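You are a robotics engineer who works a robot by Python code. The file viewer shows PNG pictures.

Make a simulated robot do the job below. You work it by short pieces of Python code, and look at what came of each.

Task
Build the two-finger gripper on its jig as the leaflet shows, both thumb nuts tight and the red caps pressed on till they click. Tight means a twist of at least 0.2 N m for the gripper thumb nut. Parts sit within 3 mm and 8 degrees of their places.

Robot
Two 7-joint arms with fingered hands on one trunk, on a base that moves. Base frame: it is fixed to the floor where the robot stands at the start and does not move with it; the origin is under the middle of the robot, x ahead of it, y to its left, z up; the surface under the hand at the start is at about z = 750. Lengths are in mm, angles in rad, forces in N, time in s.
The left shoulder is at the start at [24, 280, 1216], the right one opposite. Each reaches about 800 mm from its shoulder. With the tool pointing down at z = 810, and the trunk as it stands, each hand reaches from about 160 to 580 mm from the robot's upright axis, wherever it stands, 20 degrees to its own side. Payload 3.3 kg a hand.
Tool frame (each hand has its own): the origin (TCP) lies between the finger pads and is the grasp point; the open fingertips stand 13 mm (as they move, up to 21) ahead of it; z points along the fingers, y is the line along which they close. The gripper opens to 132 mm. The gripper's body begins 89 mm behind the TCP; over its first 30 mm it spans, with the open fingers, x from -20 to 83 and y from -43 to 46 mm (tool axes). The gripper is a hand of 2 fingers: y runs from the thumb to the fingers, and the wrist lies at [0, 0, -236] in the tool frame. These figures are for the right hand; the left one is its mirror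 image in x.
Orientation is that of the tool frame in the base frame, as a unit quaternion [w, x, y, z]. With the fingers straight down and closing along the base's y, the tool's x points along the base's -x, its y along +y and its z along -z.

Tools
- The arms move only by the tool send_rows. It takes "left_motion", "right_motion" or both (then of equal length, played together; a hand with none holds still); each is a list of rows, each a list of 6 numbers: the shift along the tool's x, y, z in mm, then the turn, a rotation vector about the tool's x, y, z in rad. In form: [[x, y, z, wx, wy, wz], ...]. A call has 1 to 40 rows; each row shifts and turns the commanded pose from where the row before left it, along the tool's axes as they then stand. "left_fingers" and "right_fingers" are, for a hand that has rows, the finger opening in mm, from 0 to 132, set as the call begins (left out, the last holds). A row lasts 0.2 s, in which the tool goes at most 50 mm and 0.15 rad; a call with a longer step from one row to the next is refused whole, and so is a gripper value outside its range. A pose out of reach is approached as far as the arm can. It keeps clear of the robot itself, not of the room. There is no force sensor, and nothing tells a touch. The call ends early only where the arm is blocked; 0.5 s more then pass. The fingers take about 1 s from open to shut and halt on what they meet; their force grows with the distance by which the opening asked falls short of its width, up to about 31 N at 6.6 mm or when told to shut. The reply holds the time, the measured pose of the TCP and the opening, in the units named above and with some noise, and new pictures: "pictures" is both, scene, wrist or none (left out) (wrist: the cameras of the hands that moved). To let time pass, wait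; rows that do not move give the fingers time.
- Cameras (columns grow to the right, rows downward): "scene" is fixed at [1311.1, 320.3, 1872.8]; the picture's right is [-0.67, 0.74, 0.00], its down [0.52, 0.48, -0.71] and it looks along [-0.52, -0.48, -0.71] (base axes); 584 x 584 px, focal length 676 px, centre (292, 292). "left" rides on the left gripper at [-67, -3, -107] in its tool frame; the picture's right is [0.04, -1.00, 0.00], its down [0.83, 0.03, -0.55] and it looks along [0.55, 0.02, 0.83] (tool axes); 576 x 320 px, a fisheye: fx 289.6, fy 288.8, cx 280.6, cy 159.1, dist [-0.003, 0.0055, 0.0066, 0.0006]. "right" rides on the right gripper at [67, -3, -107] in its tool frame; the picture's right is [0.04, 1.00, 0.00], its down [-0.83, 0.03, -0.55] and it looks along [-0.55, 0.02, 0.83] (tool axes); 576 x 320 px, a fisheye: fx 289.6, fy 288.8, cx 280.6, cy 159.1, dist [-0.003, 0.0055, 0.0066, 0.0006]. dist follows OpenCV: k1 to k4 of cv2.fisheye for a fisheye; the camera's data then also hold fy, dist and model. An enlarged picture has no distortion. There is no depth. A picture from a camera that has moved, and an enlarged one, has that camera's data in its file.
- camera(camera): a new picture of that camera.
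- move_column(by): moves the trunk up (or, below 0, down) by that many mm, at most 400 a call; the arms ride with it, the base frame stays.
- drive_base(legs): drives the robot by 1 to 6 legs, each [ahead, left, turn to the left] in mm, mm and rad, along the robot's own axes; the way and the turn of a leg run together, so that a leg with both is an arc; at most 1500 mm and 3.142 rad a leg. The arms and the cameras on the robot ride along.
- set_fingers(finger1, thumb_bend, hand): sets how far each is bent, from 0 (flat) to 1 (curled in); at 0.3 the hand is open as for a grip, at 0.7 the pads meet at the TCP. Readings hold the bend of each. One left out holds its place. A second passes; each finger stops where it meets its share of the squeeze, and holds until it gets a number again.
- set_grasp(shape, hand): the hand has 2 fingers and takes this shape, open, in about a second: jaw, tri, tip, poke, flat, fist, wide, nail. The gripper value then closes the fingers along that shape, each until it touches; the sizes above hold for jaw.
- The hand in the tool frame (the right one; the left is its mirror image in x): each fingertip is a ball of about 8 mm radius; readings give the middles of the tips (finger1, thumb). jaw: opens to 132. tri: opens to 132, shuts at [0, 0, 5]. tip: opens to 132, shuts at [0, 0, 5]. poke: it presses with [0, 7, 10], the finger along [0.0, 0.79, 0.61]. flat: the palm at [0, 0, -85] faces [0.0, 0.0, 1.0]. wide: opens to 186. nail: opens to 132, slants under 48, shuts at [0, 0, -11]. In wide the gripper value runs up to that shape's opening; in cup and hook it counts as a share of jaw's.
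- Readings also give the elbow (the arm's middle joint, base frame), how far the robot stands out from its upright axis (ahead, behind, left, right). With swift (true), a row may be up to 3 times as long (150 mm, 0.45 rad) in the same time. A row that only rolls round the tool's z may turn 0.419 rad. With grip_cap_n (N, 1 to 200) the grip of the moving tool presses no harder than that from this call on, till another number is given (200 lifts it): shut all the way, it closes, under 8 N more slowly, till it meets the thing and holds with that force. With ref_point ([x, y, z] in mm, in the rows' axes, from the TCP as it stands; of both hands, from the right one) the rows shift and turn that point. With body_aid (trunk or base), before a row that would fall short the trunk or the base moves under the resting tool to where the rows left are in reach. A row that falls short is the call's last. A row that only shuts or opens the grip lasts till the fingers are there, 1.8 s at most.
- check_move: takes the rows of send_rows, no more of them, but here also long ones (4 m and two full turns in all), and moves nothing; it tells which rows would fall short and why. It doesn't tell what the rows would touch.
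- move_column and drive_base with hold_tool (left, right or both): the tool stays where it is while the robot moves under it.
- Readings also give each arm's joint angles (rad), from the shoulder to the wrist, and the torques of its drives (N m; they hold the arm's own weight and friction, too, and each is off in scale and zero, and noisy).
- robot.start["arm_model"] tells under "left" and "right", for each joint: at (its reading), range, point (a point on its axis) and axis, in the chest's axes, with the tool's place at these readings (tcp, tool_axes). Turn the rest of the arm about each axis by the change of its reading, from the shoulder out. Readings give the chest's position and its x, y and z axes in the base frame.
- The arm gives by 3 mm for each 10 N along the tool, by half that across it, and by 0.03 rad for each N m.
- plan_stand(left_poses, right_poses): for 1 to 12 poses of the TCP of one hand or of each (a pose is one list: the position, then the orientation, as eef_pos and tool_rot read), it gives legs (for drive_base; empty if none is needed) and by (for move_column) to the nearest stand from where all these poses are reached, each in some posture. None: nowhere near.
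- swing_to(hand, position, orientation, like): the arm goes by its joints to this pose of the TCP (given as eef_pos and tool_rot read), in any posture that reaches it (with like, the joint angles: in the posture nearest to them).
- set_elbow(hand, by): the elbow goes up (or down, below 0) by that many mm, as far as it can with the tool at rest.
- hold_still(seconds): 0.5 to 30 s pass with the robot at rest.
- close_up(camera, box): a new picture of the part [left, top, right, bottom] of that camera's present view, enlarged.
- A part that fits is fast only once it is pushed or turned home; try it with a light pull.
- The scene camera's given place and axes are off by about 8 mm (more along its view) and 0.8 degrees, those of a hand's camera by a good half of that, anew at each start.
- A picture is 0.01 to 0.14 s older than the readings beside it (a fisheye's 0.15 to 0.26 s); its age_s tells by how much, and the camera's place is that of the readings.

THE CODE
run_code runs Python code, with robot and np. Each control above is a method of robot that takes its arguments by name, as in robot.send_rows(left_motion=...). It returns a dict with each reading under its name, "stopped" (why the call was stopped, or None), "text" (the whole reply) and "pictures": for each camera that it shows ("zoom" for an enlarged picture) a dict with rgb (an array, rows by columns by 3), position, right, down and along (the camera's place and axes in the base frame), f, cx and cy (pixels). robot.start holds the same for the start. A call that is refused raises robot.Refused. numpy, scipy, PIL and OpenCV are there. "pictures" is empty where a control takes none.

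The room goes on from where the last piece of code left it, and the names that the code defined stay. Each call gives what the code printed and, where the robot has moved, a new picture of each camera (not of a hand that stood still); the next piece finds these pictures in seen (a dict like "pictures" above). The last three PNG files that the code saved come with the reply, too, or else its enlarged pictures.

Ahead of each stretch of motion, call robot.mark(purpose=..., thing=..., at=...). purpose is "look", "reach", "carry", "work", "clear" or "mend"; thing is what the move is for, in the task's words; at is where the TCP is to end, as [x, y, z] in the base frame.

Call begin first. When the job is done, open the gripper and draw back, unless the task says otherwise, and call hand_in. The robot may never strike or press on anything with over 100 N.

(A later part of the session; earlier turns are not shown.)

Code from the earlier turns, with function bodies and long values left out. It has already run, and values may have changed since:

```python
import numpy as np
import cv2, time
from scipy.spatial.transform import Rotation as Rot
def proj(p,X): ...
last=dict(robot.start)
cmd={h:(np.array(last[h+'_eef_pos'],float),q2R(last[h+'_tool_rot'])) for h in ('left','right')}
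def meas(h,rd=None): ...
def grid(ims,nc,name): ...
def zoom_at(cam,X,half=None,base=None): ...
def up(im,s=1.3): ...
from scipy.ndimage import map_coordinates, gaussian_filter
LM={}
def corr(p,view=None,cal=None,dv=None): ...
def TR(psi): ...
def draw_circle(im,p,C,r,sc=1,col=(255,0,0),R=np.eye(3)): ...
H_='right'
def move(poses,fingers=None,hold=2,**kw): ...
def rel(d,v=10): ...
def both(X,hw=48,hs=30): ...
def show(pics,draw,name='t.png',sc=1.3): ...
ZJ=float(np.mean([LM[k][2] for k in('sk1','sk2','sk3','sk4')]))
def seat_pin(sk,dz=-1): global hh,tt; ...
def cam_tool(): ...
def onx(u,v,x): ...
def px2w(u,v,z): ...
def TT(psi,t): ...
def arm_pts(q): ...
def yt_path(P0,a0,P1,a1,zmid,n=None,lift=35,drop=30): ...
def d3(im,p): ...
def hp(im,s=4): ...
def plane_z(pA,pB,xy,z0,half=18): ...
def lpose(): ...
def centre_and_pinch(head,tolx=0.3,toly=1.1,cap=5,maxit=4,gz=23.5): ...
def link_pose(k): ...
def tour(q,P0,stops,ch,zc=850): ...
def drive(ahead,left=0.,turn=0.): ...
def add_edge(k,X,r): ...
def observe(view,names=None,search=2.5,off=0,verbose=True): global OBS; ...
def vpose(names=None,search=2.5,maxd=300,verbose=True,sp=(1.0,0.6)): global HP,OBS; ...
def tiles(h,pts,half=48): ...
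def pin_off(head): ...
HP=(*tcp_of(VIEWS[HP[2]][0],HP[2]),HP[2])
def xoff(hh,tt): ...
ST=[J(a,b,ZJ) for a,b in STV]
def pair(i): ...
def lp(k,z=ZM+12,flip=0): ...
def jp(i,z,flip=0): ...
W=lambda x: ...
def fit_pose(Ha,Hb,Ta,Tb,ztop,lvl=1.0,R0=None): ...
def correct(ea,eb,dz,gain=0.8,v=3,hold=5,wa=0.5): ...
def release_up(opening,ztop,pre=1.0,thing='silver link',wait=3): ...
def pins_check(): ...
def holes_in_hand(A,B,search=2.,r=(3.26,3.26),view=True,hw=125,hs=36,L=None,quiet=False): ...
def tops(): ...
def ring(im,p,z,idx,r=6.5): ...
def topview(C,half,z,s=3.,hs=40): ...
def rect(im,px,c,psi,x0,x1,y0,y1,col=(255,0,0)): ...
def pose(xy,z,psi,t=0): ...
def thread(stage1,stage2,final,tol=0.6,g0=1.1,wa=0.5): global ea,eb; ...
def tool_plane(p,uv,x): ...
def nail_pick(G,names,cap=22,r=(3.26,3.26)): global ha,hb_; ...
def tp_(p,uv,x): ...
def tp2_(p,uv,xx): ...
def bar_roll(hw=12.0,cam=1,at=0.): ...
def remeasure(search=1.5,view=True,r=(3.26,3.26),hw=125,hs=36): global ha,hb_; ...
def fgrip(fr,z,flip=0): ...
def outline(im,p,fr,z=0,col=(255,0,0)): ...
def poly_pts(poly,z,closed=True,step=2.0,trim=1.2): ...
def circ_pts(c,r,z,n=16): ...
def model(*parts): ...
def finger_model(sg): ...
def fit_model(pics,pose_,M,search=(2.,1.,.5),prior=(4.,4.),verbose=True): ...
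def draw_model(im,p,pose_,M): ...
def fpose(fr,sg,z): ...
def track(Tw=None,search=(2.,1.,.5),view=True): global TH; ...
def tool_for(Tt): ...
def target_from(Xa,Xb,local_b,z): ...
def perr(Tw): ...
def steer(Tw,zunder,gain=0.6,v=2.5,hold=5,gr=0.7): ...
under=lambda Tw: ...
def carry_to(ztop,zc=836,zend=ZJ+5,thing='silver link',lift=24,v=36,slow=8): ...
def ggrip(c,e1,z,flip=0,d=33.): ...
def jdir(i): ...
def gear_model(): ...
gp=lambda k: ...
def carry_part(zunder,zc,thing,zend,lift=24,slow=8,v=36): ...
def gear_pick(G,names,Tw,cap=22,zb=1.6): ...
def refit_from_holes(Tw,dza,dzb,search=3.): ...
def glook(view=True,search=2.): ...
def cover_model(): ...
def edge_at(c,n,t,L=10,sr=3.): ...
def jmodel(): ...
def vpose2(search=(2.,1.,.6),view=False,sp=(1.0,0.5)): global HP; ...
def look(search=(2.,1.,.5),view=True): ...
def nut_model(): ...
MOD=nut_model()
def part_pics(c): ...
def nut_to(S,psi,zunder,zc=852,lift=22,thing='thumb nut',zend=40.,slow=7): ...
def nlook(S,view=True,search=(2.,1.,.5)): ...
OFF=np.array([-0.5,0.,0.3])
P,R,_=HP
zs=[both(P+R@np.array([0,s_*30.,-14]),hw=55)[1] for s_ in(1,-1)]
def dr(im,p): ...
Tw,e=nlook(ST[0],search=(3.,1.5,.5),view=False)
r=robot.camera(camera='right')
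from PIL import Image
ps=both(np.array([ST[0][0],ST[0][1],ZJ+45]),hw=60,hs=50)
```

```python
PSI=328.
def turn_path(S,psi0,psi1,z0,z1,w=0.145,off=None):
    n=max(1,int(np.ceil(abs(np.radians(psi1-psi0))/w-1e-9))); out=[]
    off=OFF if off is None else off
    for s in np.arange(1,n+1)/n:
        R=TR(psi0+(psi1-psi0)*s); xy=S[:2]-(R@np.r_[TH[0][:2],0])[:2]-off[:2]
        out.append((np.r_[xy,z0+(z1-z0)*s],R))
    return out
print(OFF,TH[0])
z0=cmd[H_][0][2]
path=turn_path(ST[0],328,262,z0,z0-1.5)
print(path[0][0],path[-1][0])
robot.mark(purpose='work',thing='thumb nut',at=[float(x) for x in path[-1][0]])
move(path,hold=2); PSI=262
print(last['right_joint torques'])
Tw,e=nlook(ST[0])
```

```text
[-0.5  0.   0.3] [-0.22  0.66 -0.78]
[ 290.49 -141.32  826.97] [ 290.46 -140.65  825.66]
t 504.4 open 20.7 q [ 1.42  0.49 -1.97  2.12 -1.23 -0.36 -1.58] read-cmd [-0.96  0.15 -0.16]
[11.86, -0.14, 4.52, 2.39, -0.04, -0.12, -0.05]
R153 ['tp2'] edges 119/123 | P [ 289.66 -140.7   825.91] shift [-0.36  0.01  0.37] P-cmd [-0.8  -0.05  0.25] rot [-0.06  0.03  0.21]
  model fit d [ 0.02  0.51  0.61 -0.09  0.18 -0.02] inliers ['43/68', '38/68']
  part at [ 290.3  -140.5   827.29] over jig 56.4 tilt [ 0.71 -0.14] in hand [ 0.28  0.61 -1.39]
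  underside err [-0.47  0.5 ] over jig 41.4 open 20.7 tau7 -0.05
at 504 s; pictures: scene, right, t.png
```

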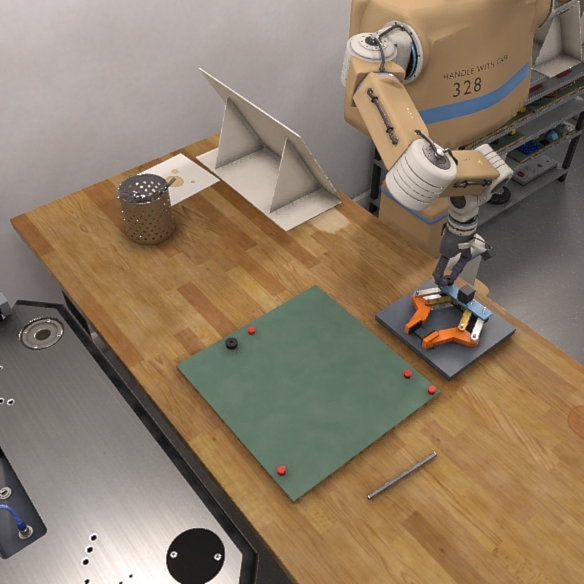

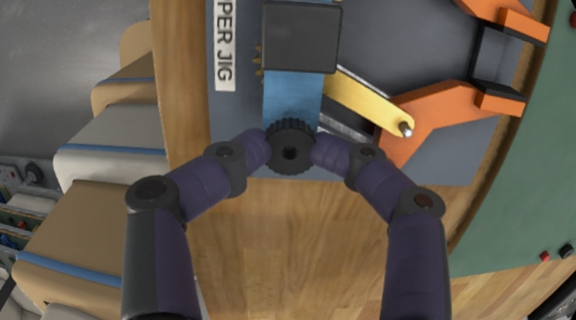

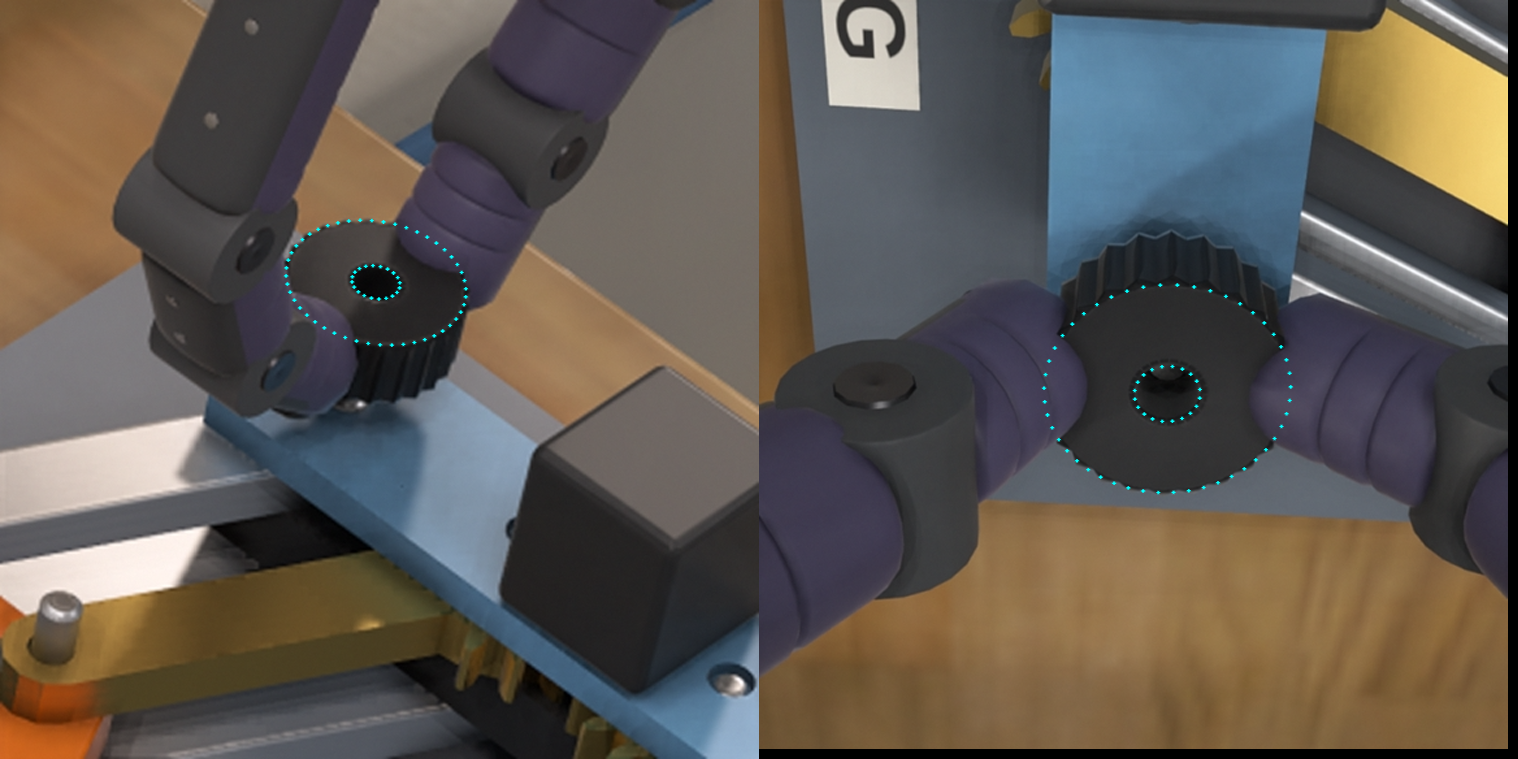

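```python
z0=cmd[H_][0][2]
path=turn_path(ST[0],262,140,z0,z0-0.6)
robot.mark(purpose='work',thing='thumb nut',at=[float(x) for x in path[-1][0]])
move(path,hold=2); PSI=140
print(last['right_joint torques'])
Tw,e=nlook(ST[0])
```

```text
t 508.1 open 20.7 q [ 1.4   0.51 -1.95  2.11 -1.24 -0.38  0.52] read-cmd [ 0.45 -0.59 -0.66]
[12.47, -0.51, 4.36, 2.55, -0.17, -0.1, 0.02]
R154 ['tp2', 'tp3', 'tp4'] edges 99/110 | P [ 290.9  -140.09  825.3 ] shift [-0.06  0.09 -0.01] P-cmd [-0.35  0.22  0.24] rot [-0.11  0.36  0.16]
  model fit d [ 0.05  0.34 -0.49 -2.58 -0.58  7.3 ] inliers ['34/68', '47/68']
  part at [ 290.79 -140.4   826.21] over jig 55.3 tilt [-0.88  2.16] in hand [ 0.11  0.31 -0.9 ]
  underside err [ 0.44 -0.01] over jig 40.3 open 20.7 tau7 0.02
at 508 s; pictures: scene, right, t.png
```

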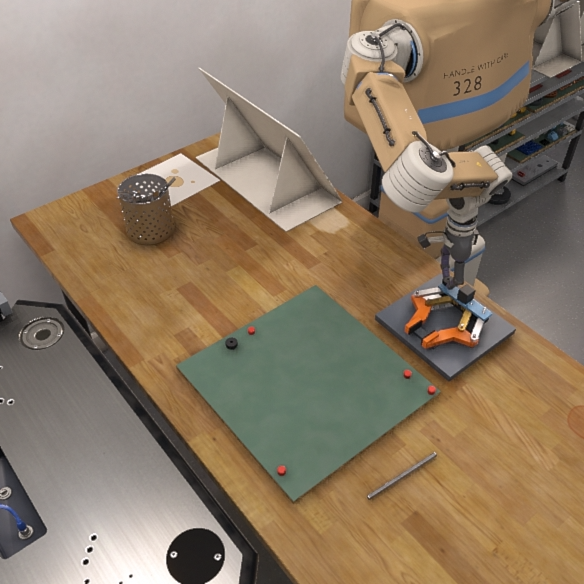

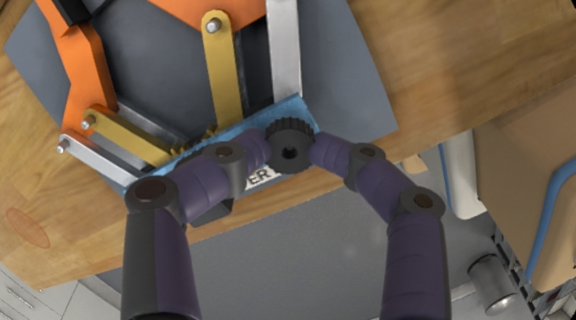

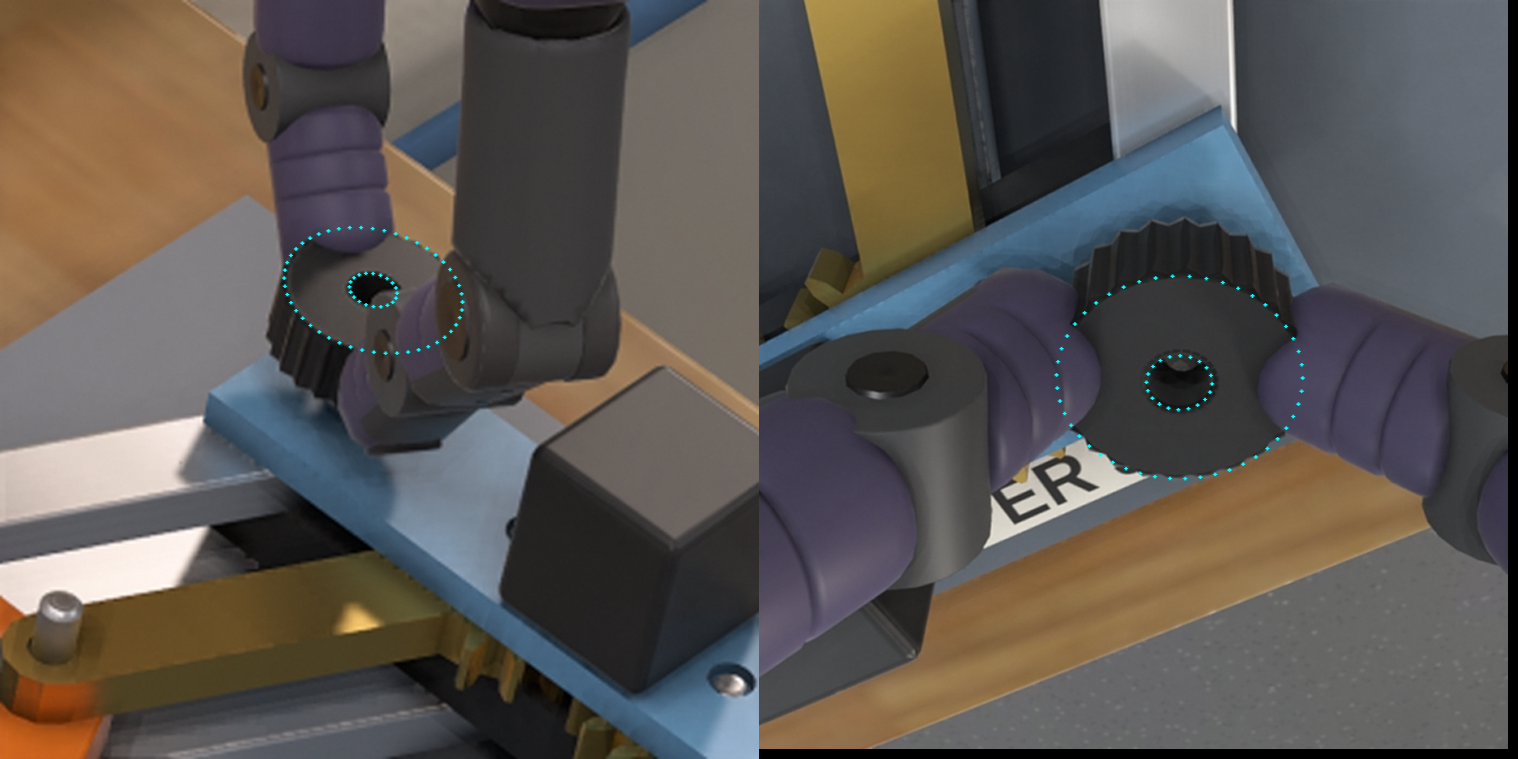

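```python
z0=cmd[H_][0][2]
path=turn_path(ST[0],140,31,z0,z0-0.9)
robot.mark(purpose='work',thing='thumb nut',at=[float(x) for x in path[-1][0]])
move(path,hold=1); PSI=31
print(last['right_joint torques'])
Tw,e=nlook(ST[0])
```

```text
t 511.3 open 20.9 q [ 1.41  0.5  -1.95  2.12 -1.25 -0.38  2.45] read-cmd [-0.64 -0.53 -1.46]
[12.09, -1.14, 5.1, 2.75, 0.18, -0.24, 0.03]
R155 ['ts4'] edges 36/57 | P [ 289.34 -140.89  824.85] shift [-0.29 -0.88  0.46] P-cmd [-2.    0.27  0.69] rot [ 0.16 -0.16  0.74]
  model fit d [ 1.09  0.33 -2.24  0.14 -2.85 -0.04] inliers ['27/68', '32/68']
  part at [ 290.17 -140.36  823.52] over jig 52.6 tilt [-0.67  0.22] in hand [-0.98  0.01  1.34]
  underside err [-0.24  0.54] over jig 37.6 open 20.9 tau7 0.03
at 511 s; pictures: scene, right, t.png
```

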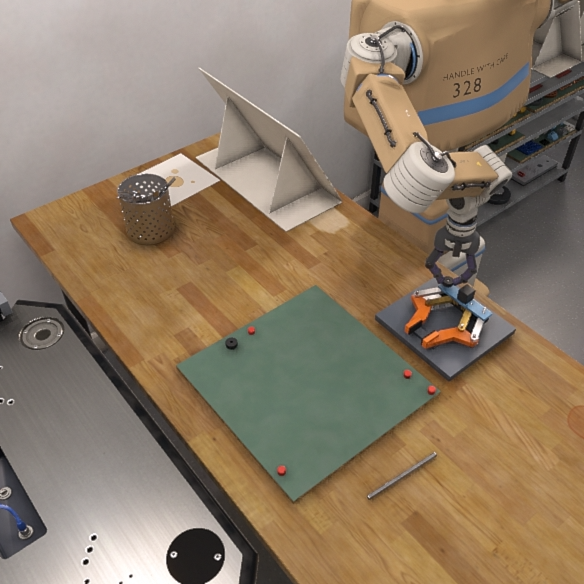

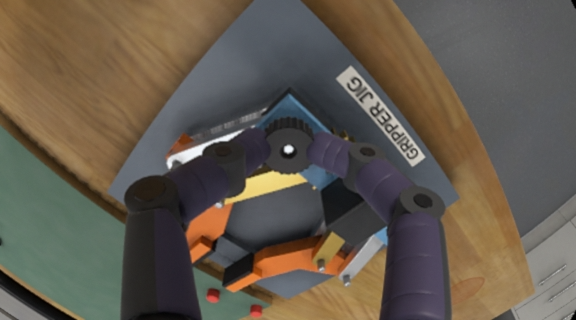

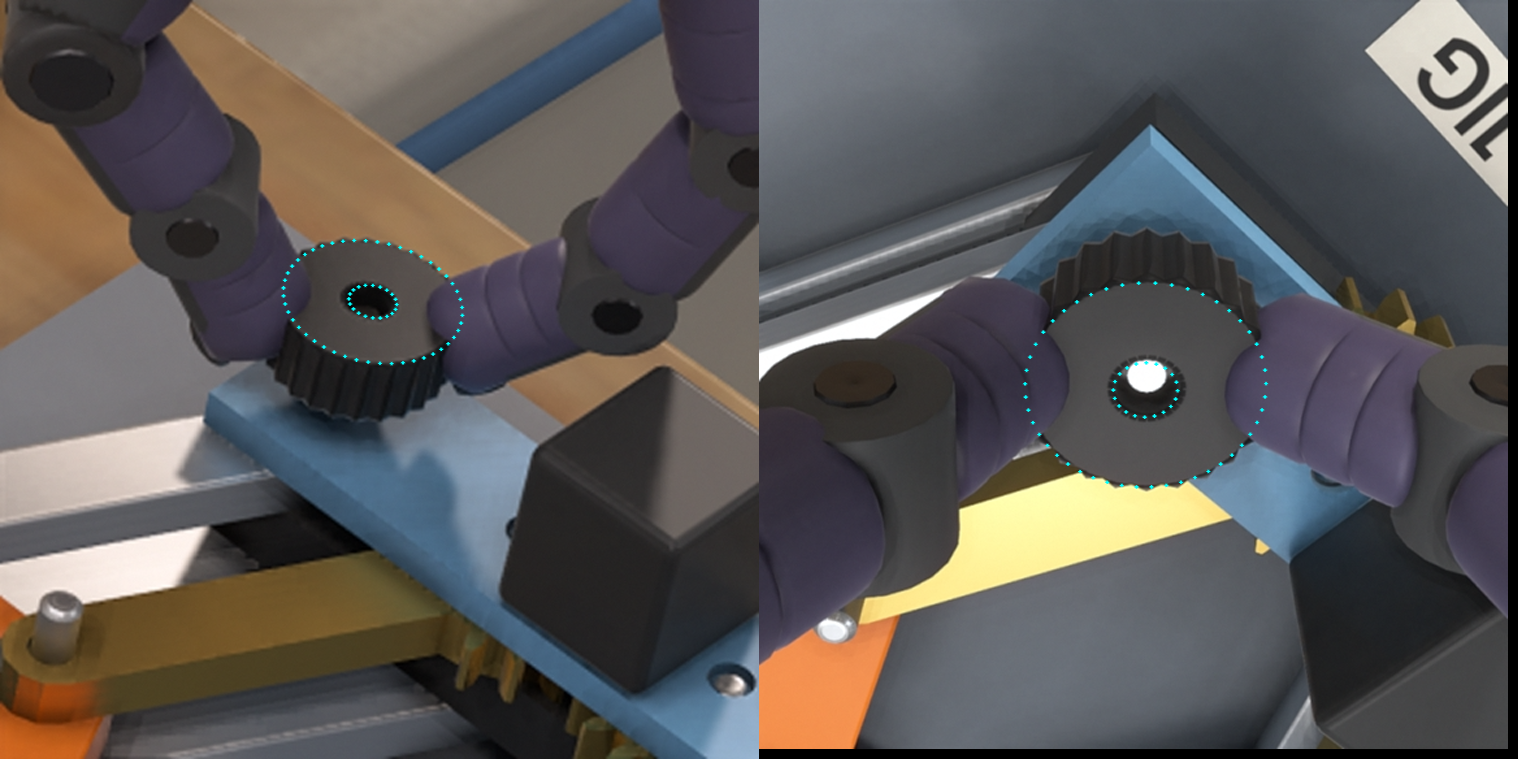

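```python
def nut_h(S,z0,view=True,rng=2.5):
    p=corr(zoom_at('scene',np.r_[S[:2],z0],20))
    im=np.sqrt(gaussian_filter(np.asarray(p['rgb'],np.float32),(1,1,0))+10)
    gy,gx=np.gradient(im,axis=(0,1)); best=[]
    a=np.linspace(0,2*np.pi,120,endpoint=False)
    for dz in np.arange(-rng,rng+.01,.05):
        sc=0
        for r_,wt in((12.2,1.),(3.6,.5)):
            X=np.c_[S[0]+r_*np.cos(a),S[1]+r_*np.sin(a),np.full(120,z0+dz)]; uv=proj(p,X); t=np.roll(uv,-1,0)-np.roll(uv,1,0); t/=np.linalg.norm(t,axis=1)[:,None]
            g=np.stack([map_coordinates(gx[...,c],uv.T[::-1],order=1)*-t[:,1]+map_coordinates(gy[...,c],uv.T[::-1],order=1)*t[:,0] for c in range(3)],-1)
            sc+=wt*np.sqrt(np.linalg.norm(g,axis=1)).mean()
        best.append((sc,z0+dz))
    z=max(best)[1]; print('nut top over jig %.2f'%(z-ZJ))
    if view:
        def dr(im,p): draw_circle(im,p,np.r_[S[:2],z],12.2,1.3); draw_circle(im,p,np.r_[S[:2],z],3.6,1.3)
        show([p],dr)
    return z
zt=nut_h(ST[0],ZJ+52.6)
# check whether fast roll rows with a small shift are allowed: only planned here
print(cmd[H_][0],last['right_eef_pos'],last['right_fingertips'])
```

```text
nut top over jig 52.75
[ 291.34 -141.17  824.16] [290.7, -141.7, 822.7] [[0.8, 15.4, 3.6], [0.0, -14.5, 3.9]]
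at 511 s; pictures: t.png
```

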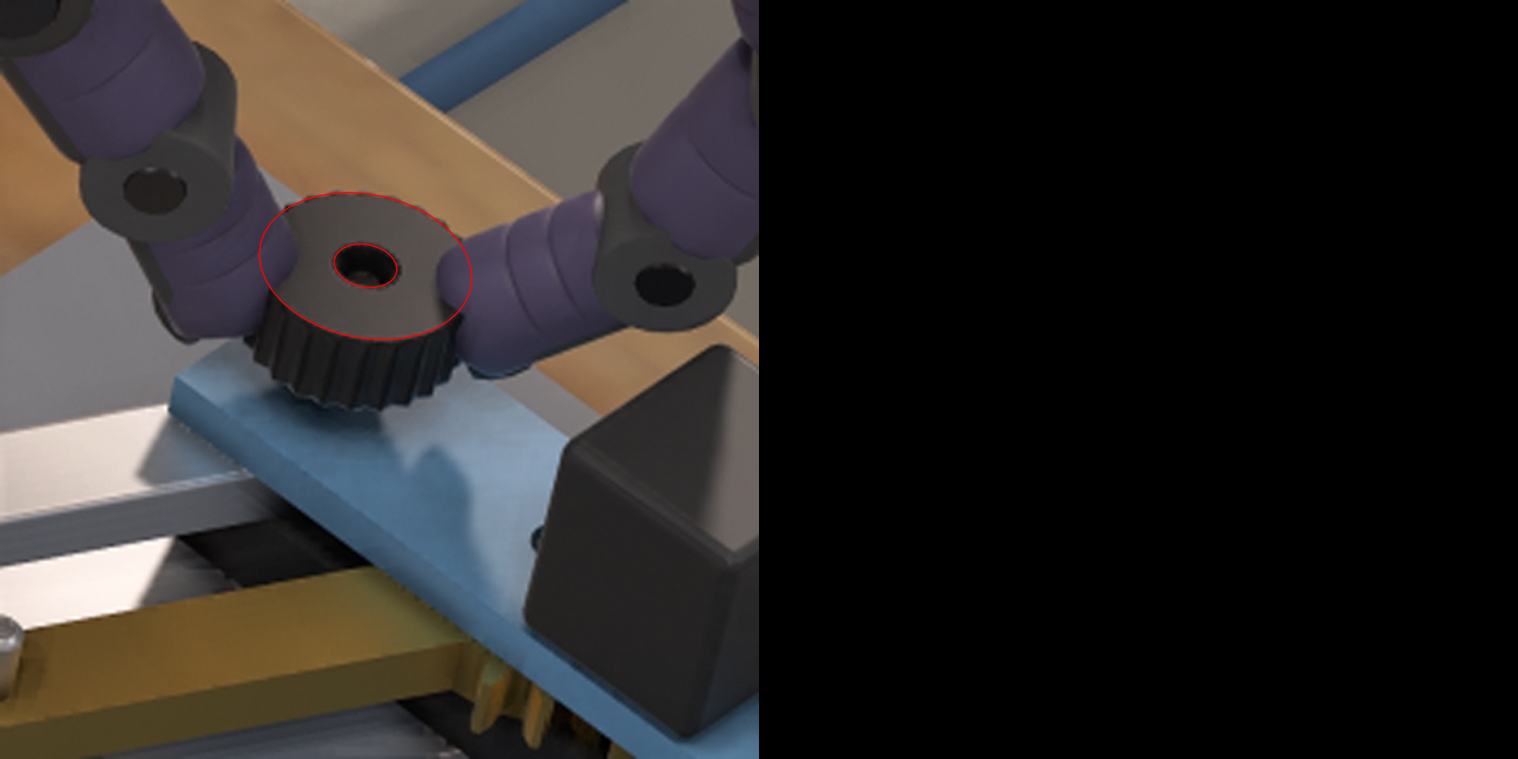

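```python
OFF=np.array([-0.7,0.,0.3]); TH=(np.array([0.,0.5,0.]),TH[1])
def back_stroke(S,psi0,psi1,zend,zup=ZJ+62.5,opening=33):
    p0,R0=cmd[H_]; d=np.degrees
    xy=S[:2]-OFF[:2]; e=S[:2]-(TR(psi1)@np.r_[TH[0][:2],0])[:2]-OFF[:2]
    zs=[p0[2],p0[2]+.5,p0[2]+.35*(zup-p0[2]),p0[2]+.75*(zup-p0[2]),zup]; ang=np.cumsum([0,0,.06,.145,.145])
    path=[(np.r_[p0[:2]+(xy-p0[:2])*i/4,z],TR(psi0+d(a))) for i,(z,a) in enumerate(zip(zs,ang))]
    a0=psi0+d(ang[-1]); a1=psi1-d(.145+.1+.04); n=int(np.ceil(np.radians(a1-a0)/.36))
    path+=[(np.r_[xy,zup],TR(a0+(a1-a0)*(i+1)/n)) for i in range(n)]
    for s,a in((.3,.145),(.65,.245),(.9,.285),(1,.285)): path.append((np.r_[xy+(e-xy)*s,zup+(zend-zup)*s],TR(a1+d(a))))
    robot.mark(purpose='reach',thing='thumb nut',at=[float(x) for x in path[-1][0]])
    move(path,fingers=opening,hold=2)
back_stroke(ST[0],31,309,zt+0.3-OFF[2]); PSI=309
vpose2(); print('TCP-stud',HP[0][:2]-ST[0][:2],'in tool',HP[1].T@(np.r_[ST[0][:2],zt]-HP[0]),last['right_fingertips'])
zt=nut_h(ST[0],zt,view=False)
show(both(np.r_[ST[0][:2]+[2,12],zt],hw=110,hs=30),lambda im,p:draw_circle(im,p,np.r_[ST[0][:2],zt],12.2,1.3))
```

```text
t 516.7 open 32.8 q [ 1.57  0.41 -2.22  2.13 -1.   -0.34 -2.36] read-cmd [-0.29 -0.63 -0.65]
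R156 ['ts4', 'tp1', 'tp2', 'tp3', 'tp4'] edges 139/148 | P [ 290.06 -141.46  824.38] shift [-0.1  -0.07 -0.04] P-cmd [-0.83 -0.19  0.73] rot [ 0.19 -0.22  0.04]
TCP-stud [-0.52 -0.51] in tool [0.07 0.72 0.74] [[-0.2, 24.9, 4.7], [-0.2, -24.5, 5.2]]
nut top over jig 52.75
at 517 s; pictures: scene, right, t.png
```

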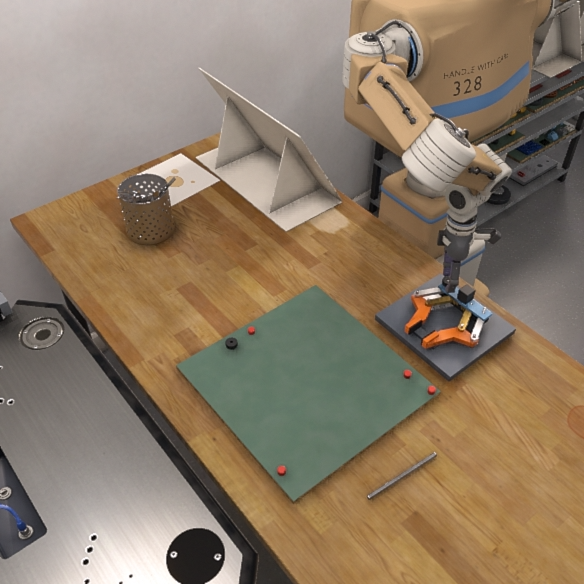

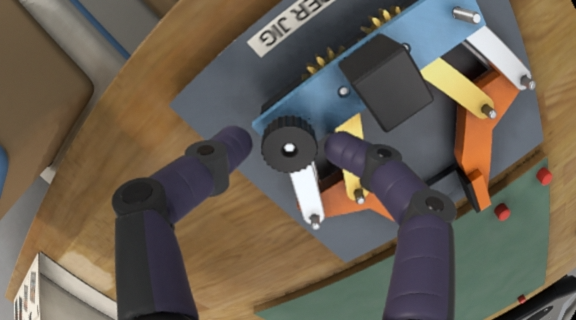

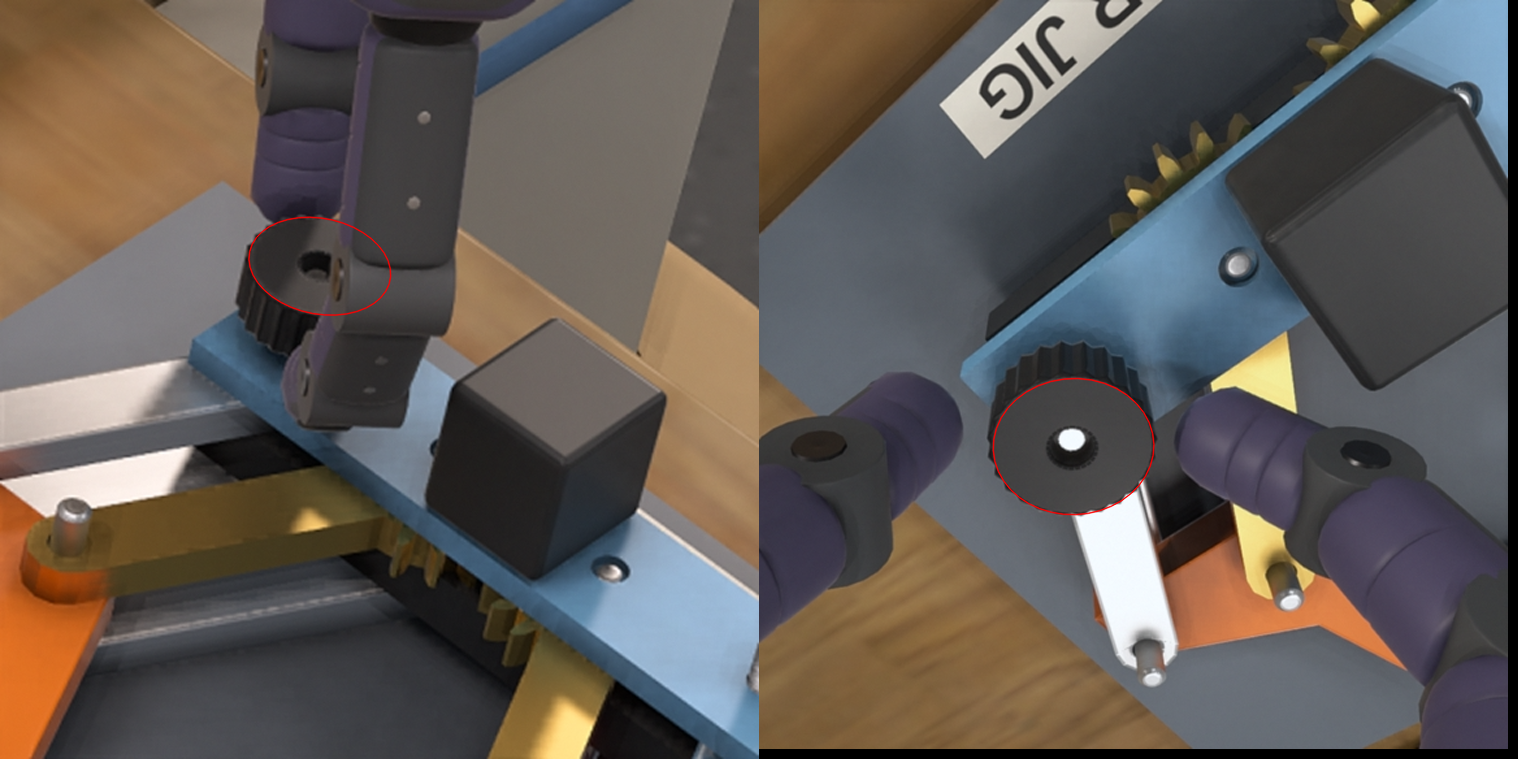

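```python
p0,R0=cmd[H_]; z0=p0[2]-0.5
path=turn_path(ST[0],309,119,z0,z0-2.9)
robot.mark(purpose='work',thing='thumb nut',at=[float(x) for x in path[-1][0]])
move([(np.r_[p0[:2],z0],R0)],fingers=0,hold=1,grip_cap_n=14)
print(last['right_fingertips'],last['right_joint torques'])
move(path,hold=0); PSI=119
print(last['right_fingertips'],last['right_joint torques'])
vpose2(); zt=nut_h(ST[0],ZJ+50,view=False); print('in tool',HP[1].T@(np.r_[ST[0][:2],zt]-HP[0]))
show(both(np.r_[ST[0][:2]+[2,12],zt],hw=110,hs=30),lambda im,p:draw_circle(im,p,np.r_[ST[0][:2],zt],12.2,1.3))
```

```text
t 518.0 open 21.2 q [ 1.57  0.41 -2.22  2.13 -1.   -0.34 -2.37] read-cmd [ 0.01  0.27 -0.15]
[[-0.3, 17.7, 5.3], [0.2, -18.6, 3.2]] [12.16, -0.27, 4.13, 1.76, -0.33, -0.23, 0.0]
t 523.0 open 19.9 q [ 1.4   0.5  -1.95  2.11 -1.24 -0.38  0.9 ] read-cmd [-0.32  0.01  1.15]
[[0.1, 18.1, 5.0], [-0.2, -17.1, 4.3]] [11.86, 0.02, 4.4, 1.41, -0.02, -0.78, 0.01]
R157 [] edges 17/31 | P [ 290.83 -140.41  821.42] shift [-0.5  -0.64 -1.17] P-cmd [-0.89  0.3   1.16] rot [ 0.09 -0.02 -0.3 ]
nut top over jig 52.30
in tool [ 0.36  0.48 -1.79]
at 523 s; pictures: scene, right, t.png
```

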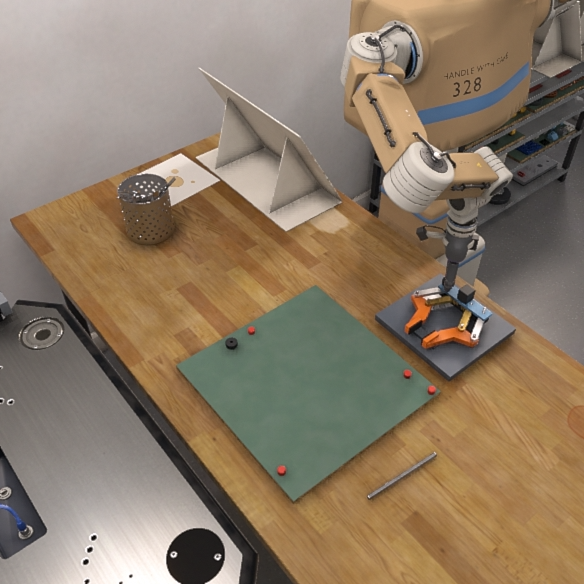

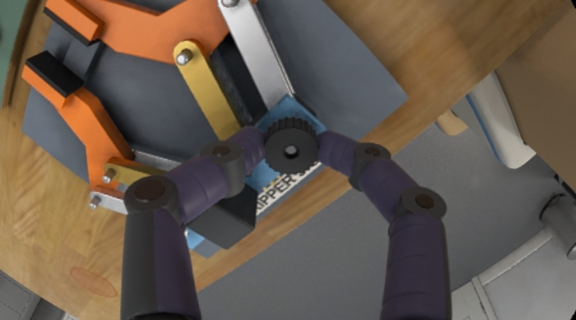

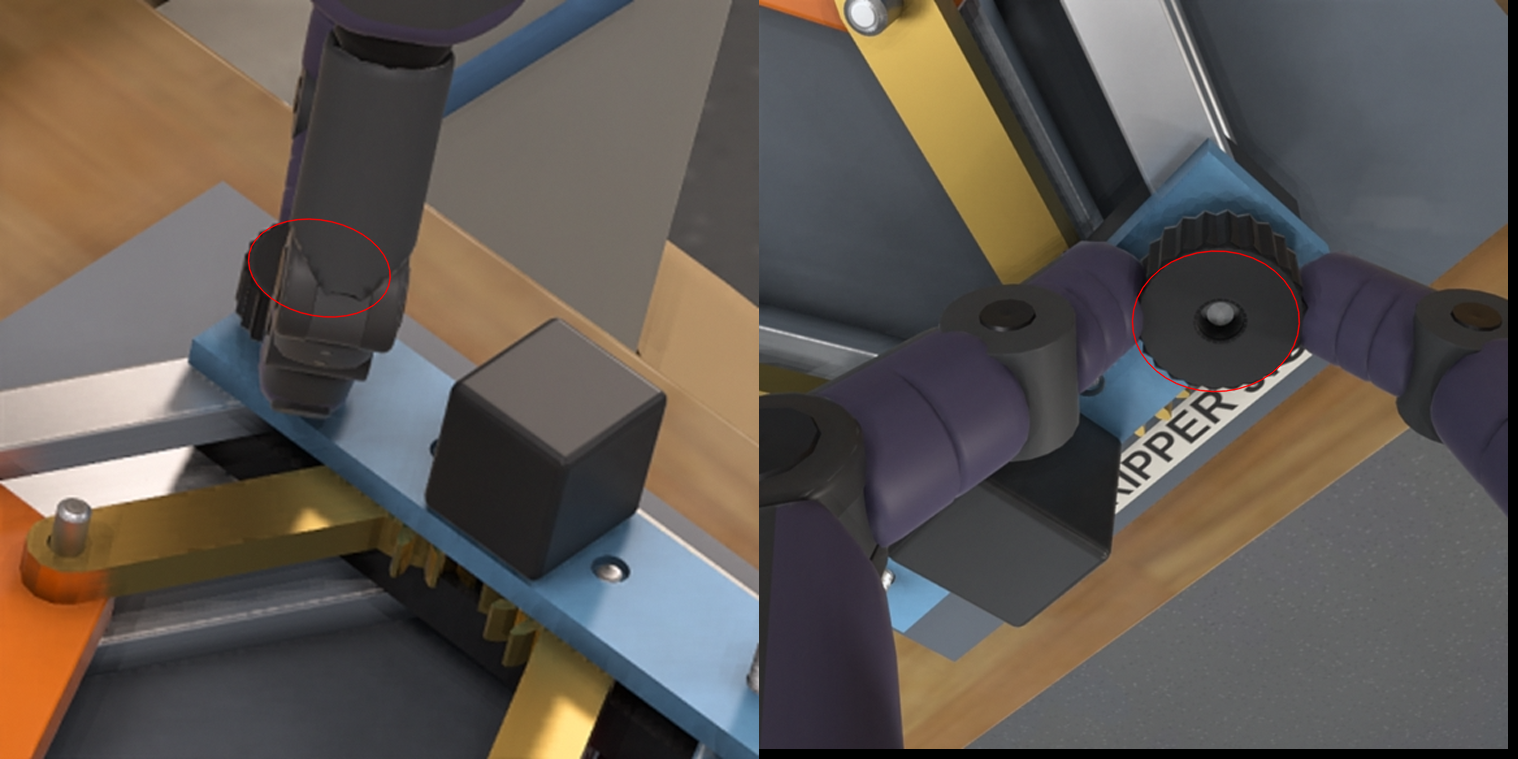

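```python
print(last['right_joint angles'],last['right_tool_rot'],Rot.from_matrix(meas(H_)[1]@cmd[H_][1].T).as_rotvec())
vpose2(search=(3.,1.5,.6))
print({k:np.round(LM[k]-[0,0,ZJ],2) for k in ['ts1','ts4']})
def dr(im,p):
    for z,c in((52.75,0),(52.,1)):
        draw_circle(im,p,np.r_[ST[0][:2],ZJ+z],12.4,1.3)
    draw_circle(im,p,np.r_[ST[0][:2],LM['ts4'][2]],2,1.3)
show(both(np.r_[ST[0][:2],ZJ+48],hw=48,hs=16),dr)
```

```text
[1.398, 0.504, -1.953, 2.107, -1.241, -0.382, 0.897] [-0.001, 0.86, -0.51, 0.0] [ 0.   -0.   -0.01]
R158 [] edges 26/43 | P [ 289.48 -141.29  822.56] shift [-1.85 -1.52 -0.02] P-cmd [-2.24 -0.58  2.31] rot [ 0.09 -0.02 -0.3 ]
{'ts1': array([ 290.58, -140.96,   50.  ]), 'ts4': array([306.85, -37.83,  50.  ])}
at 523 s; pictures: t.png
```

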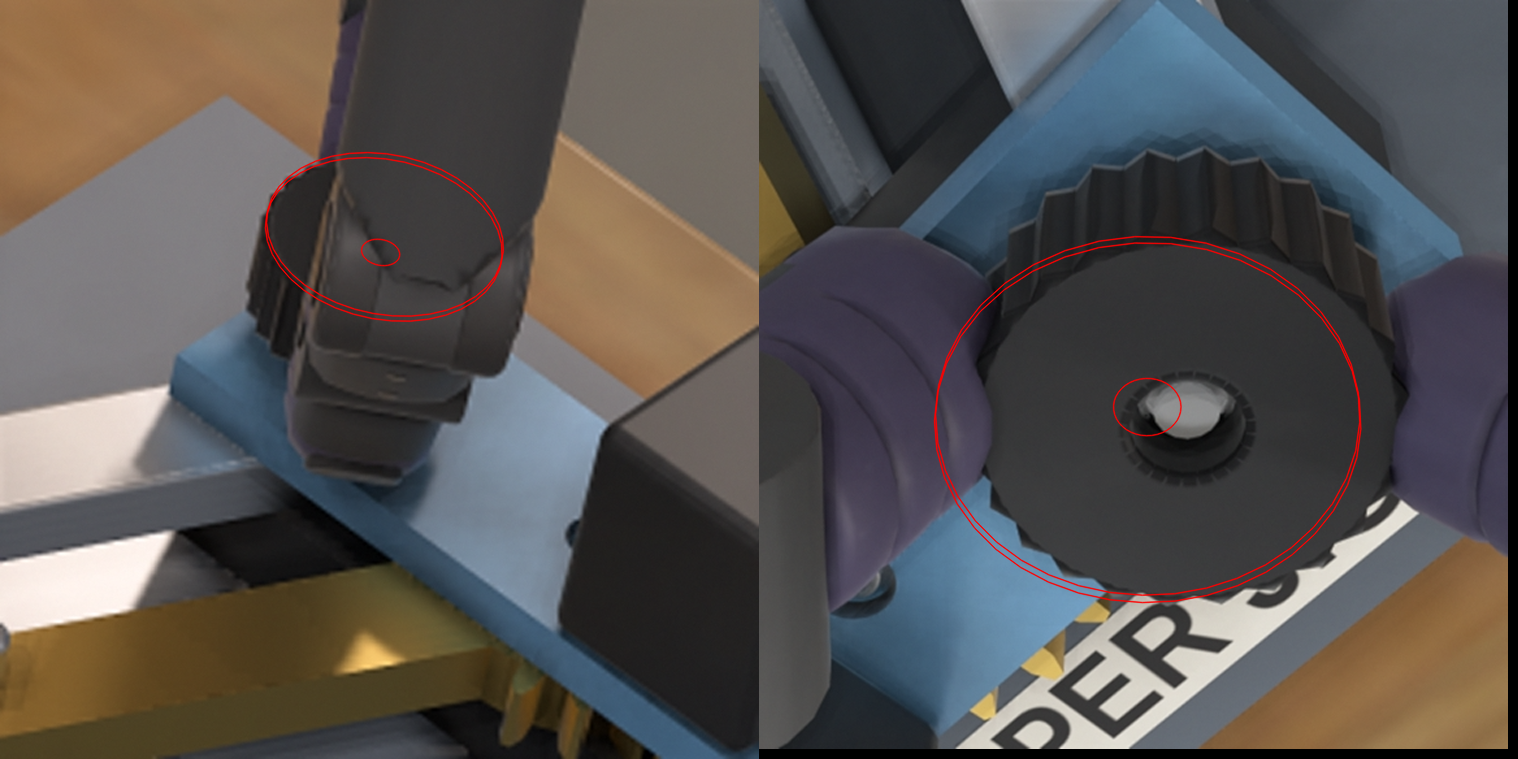

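```python
z0=cmd[H_][0][2]
path=turn_path(ST[0],119,31,z0+1.0,z0+0.7)
robot.mark(purpose='work',thing='thumb nut',at=[float(x) for x in path[-1][0]])
move(path,hold=0); PSI=31
print(last['right_fingertips'],last['right_joint torques'])
zt=nut_h(ST[0],ZJ+51,view=True)
```

```text
t 525.7 open 19.9 q [ 1.4   0.51 -1.96  2.12 -1.23 -0.39  2.43] read-cmd [-0.24 -0.31  0.45]
[[0.1, 18.1, 5.0], [-0.1, -17.2, 4.7]] [11.66, 0.53, 4.5, 2.31, -0.11, -0.11, 0.0]
nut top over jig 51.95
at 526 s; pictures: scene, right, t.png
```

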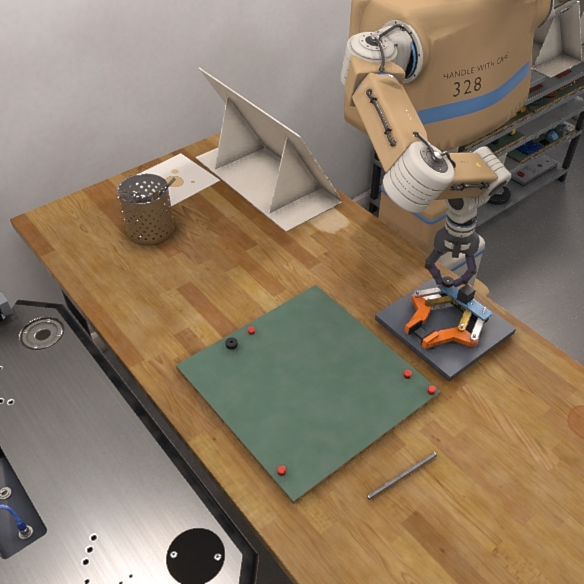

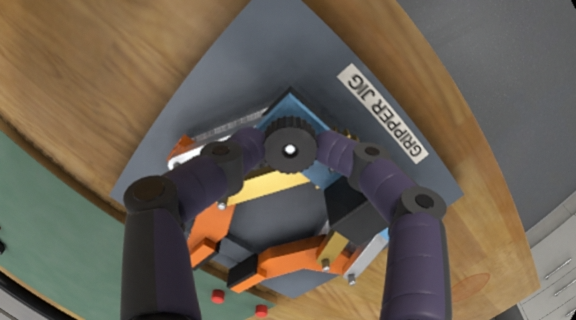

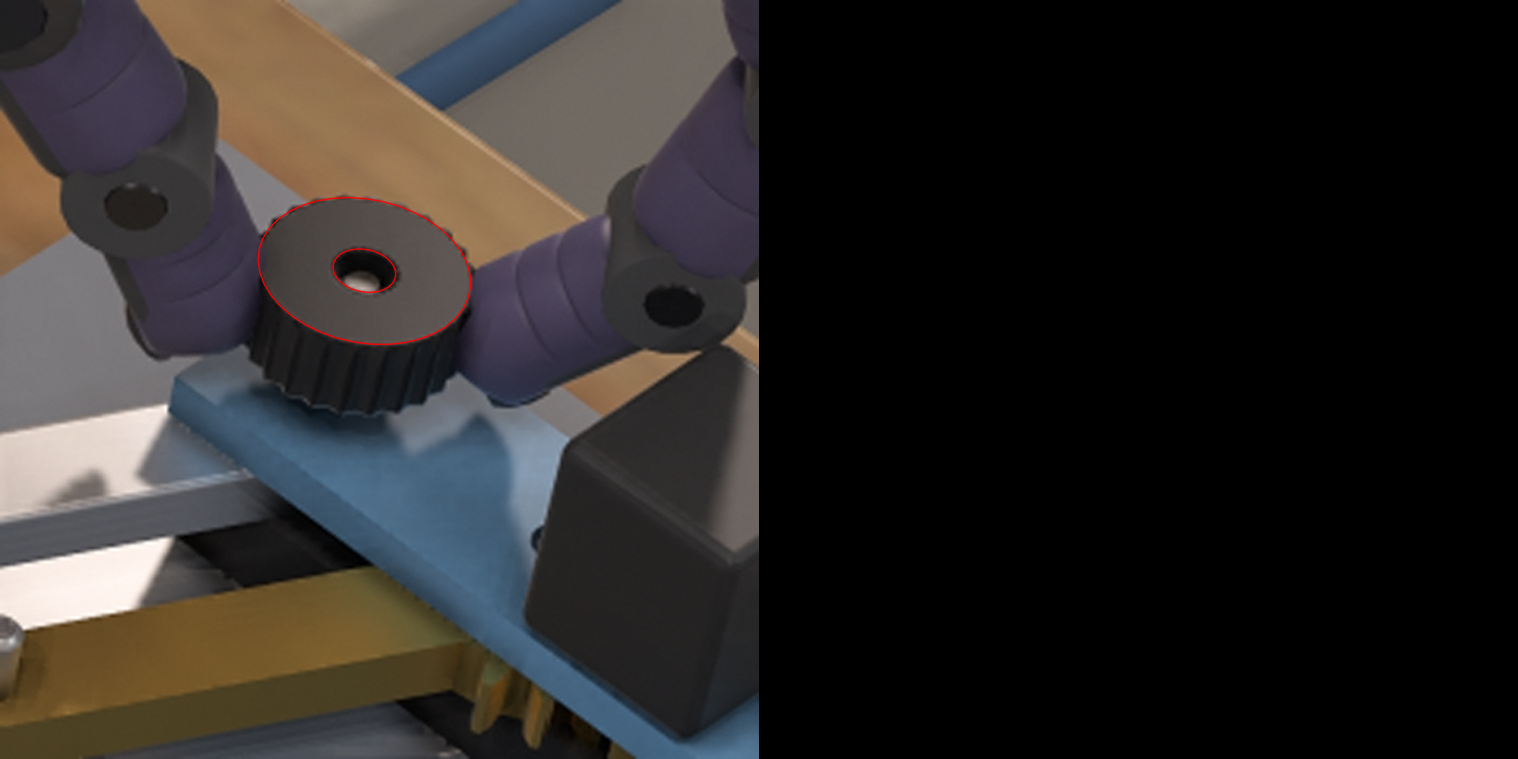

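```python
vpose(verbose=False)
z=robot.close_up(camera='right',box=[120,100,280,260])['pictures']['zoom']; z['hand']='right'; p=corr(z,HP[2])
im=up(p['rgb'],1.3).copy()
for y in range(-55,-14,5):
    for zz in range(-40,6,5):
        u,v=proj(p,W(np.array([9.5,y,zz])))
        cv2.circle(im,(int(u*1.3),int(v*1.3)),2 if (y%10 or zz%10) else 4,(255,255,0) if y!=-40 else (255,0,0),-1)
        if y%10==0 and zz%10==0: cv2.putText(im,'%d,%d'%(y,zz),(int(u*1.3)+4,int(v*1.3)-4),0,.4,(0,255,255),1)
ps=corr(zoom_at('scene',np.r_[ST[0][:2],ZJ+65],32)); im2=up(ps['rgb'],1.3).copy()
P_,R_=meas(H_); P_=cmd[H_][0]+OFF; R_=cmd[H_][1]
for y in list(range(-55,-14,5))+list(range(15,60,5)):
    for zz in range(-40,6,5):
        u,v=proj(ps,P_+R_@np.array([-9.5,y,zz]))
        cv2.circle(im2,(int(u*1.3),int(v*1.3)),2 if (y%10 or zz%10) else 4,(255,255,0) if abs(y)!=40 else (255,0,0),-1)
        if y%10==0 and zz%10==0: cv2.putText(im2,'%d,%d'%(y,zz),(int(u*1.3)+4,int(v*1.3)-4),0,.35,(0,255,255),1)
grid([im,im2],2,'t.png')
```

```text
at 526 s; pictures: t.png
```

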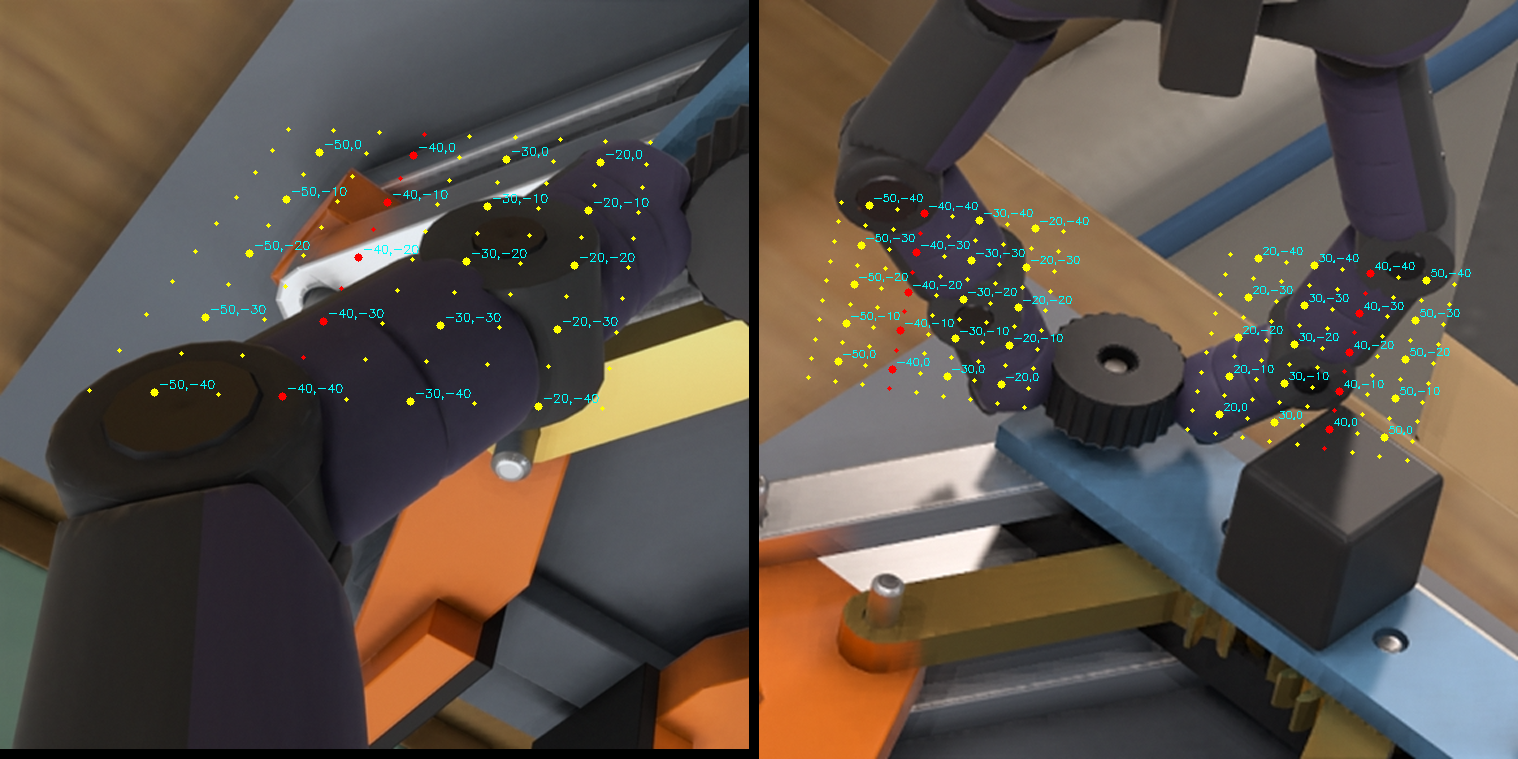

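```python
def fwd_stroke(S,psi0,psi1,w=0.3,cap=14,close=True):
    p0,R0=cmd[H_]; n=int(np.ceil(np.radians(psi0-psi1)/w)); s=np.r_[.5,np.ones(n-1),.5].cumsum()/n if n>3 else np.arange(1,n+1)/n
    robot.mark(purpose='work',thing='thumb nut',at=[float(x) for x in p0])
    if close: move([(p0,R0)],fingers=0,hold=0,grip_cap_n=cap)
    move([(p0,TR(psi0+(psi1-psi0)*k)) for k in s],hold=0,grip_cap_n=cap)
    print('  tips',last['right_fingertips'],'tau',last['right_joint torques'],'yaw lag %.3f'%Rot.from_matrix(meas(H_)[1]@cmd[H_][1].T).as_rotvec()[2])
TH=(np.array([0.,0.2,0.]),TH[1]); OFF=np.array([-0.7,0.,0.5])
for k in range(2):
    back_stroke(ST[0],31,311,max(zt-1.0,ZJ+49.3)-OFF[2])
    fwd_stroke(ST[0],311,31)
    zt=nut_h(ST[0],zt-0.8,view=True,rng=1.5)
    if abs(last['right_joint torques'][6])>.1: break
```

```text
t 531.0 open 32.8 q [ 1.56  0.41 -2.21  2.12 -1.   -0.34 -2.41] read-cmd [-0.23 -0.41 -0.35]
t 532.3 open 21.5 q [ 1.56  0.41 -2.21  2.12 -1.   -0.34 -2.41] read-cmd [-0.43 -0.41 -0.65]
t 537.0 open 20.4 q [ 1.43  0.5  -1.99  2.12 -1.2  -0.36  2.44] read-cmd [ 0.87 -0.01  0.15]
  tips [[-0.4, 17.7, 5.0], [-0.4, -17.8, 5.0]] tau [13.16, 0.37, 5.39, 2.89, -0.19, -0.21, 0.0] yaw lag 0.004
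nut top over jig 51.20
t 543.1 open 34.5 q [ 1.56  0.42 -2.19  2.13 -1.03 -0.34 -2.41] read-cmd [-0.53 -0.11  0.8 ]
t 544.6 open 22.8 q [ 1.56  0.42 -2.19  2.13 -1.03 -0.34 -2.41] read-cmd [-0.53 -0.11  0.7 ]
t 548.6 open 22.7 q [ 1.39  0.5  -1.96  2.11 -1.24 -0.39  2.43] read-cmd [ 0.47 -0.41  0.4 ]
  tips [[-0.2, 17.5, 5.2], [0.1, -17.6, 4.1]] tau [11.86, 0.23, 5.12, 2.34, 0.05, -0.03, 0.02] yaw lag -0.003
nut top over jig 50.45
at 549 s; pictures: scene, t.png
```

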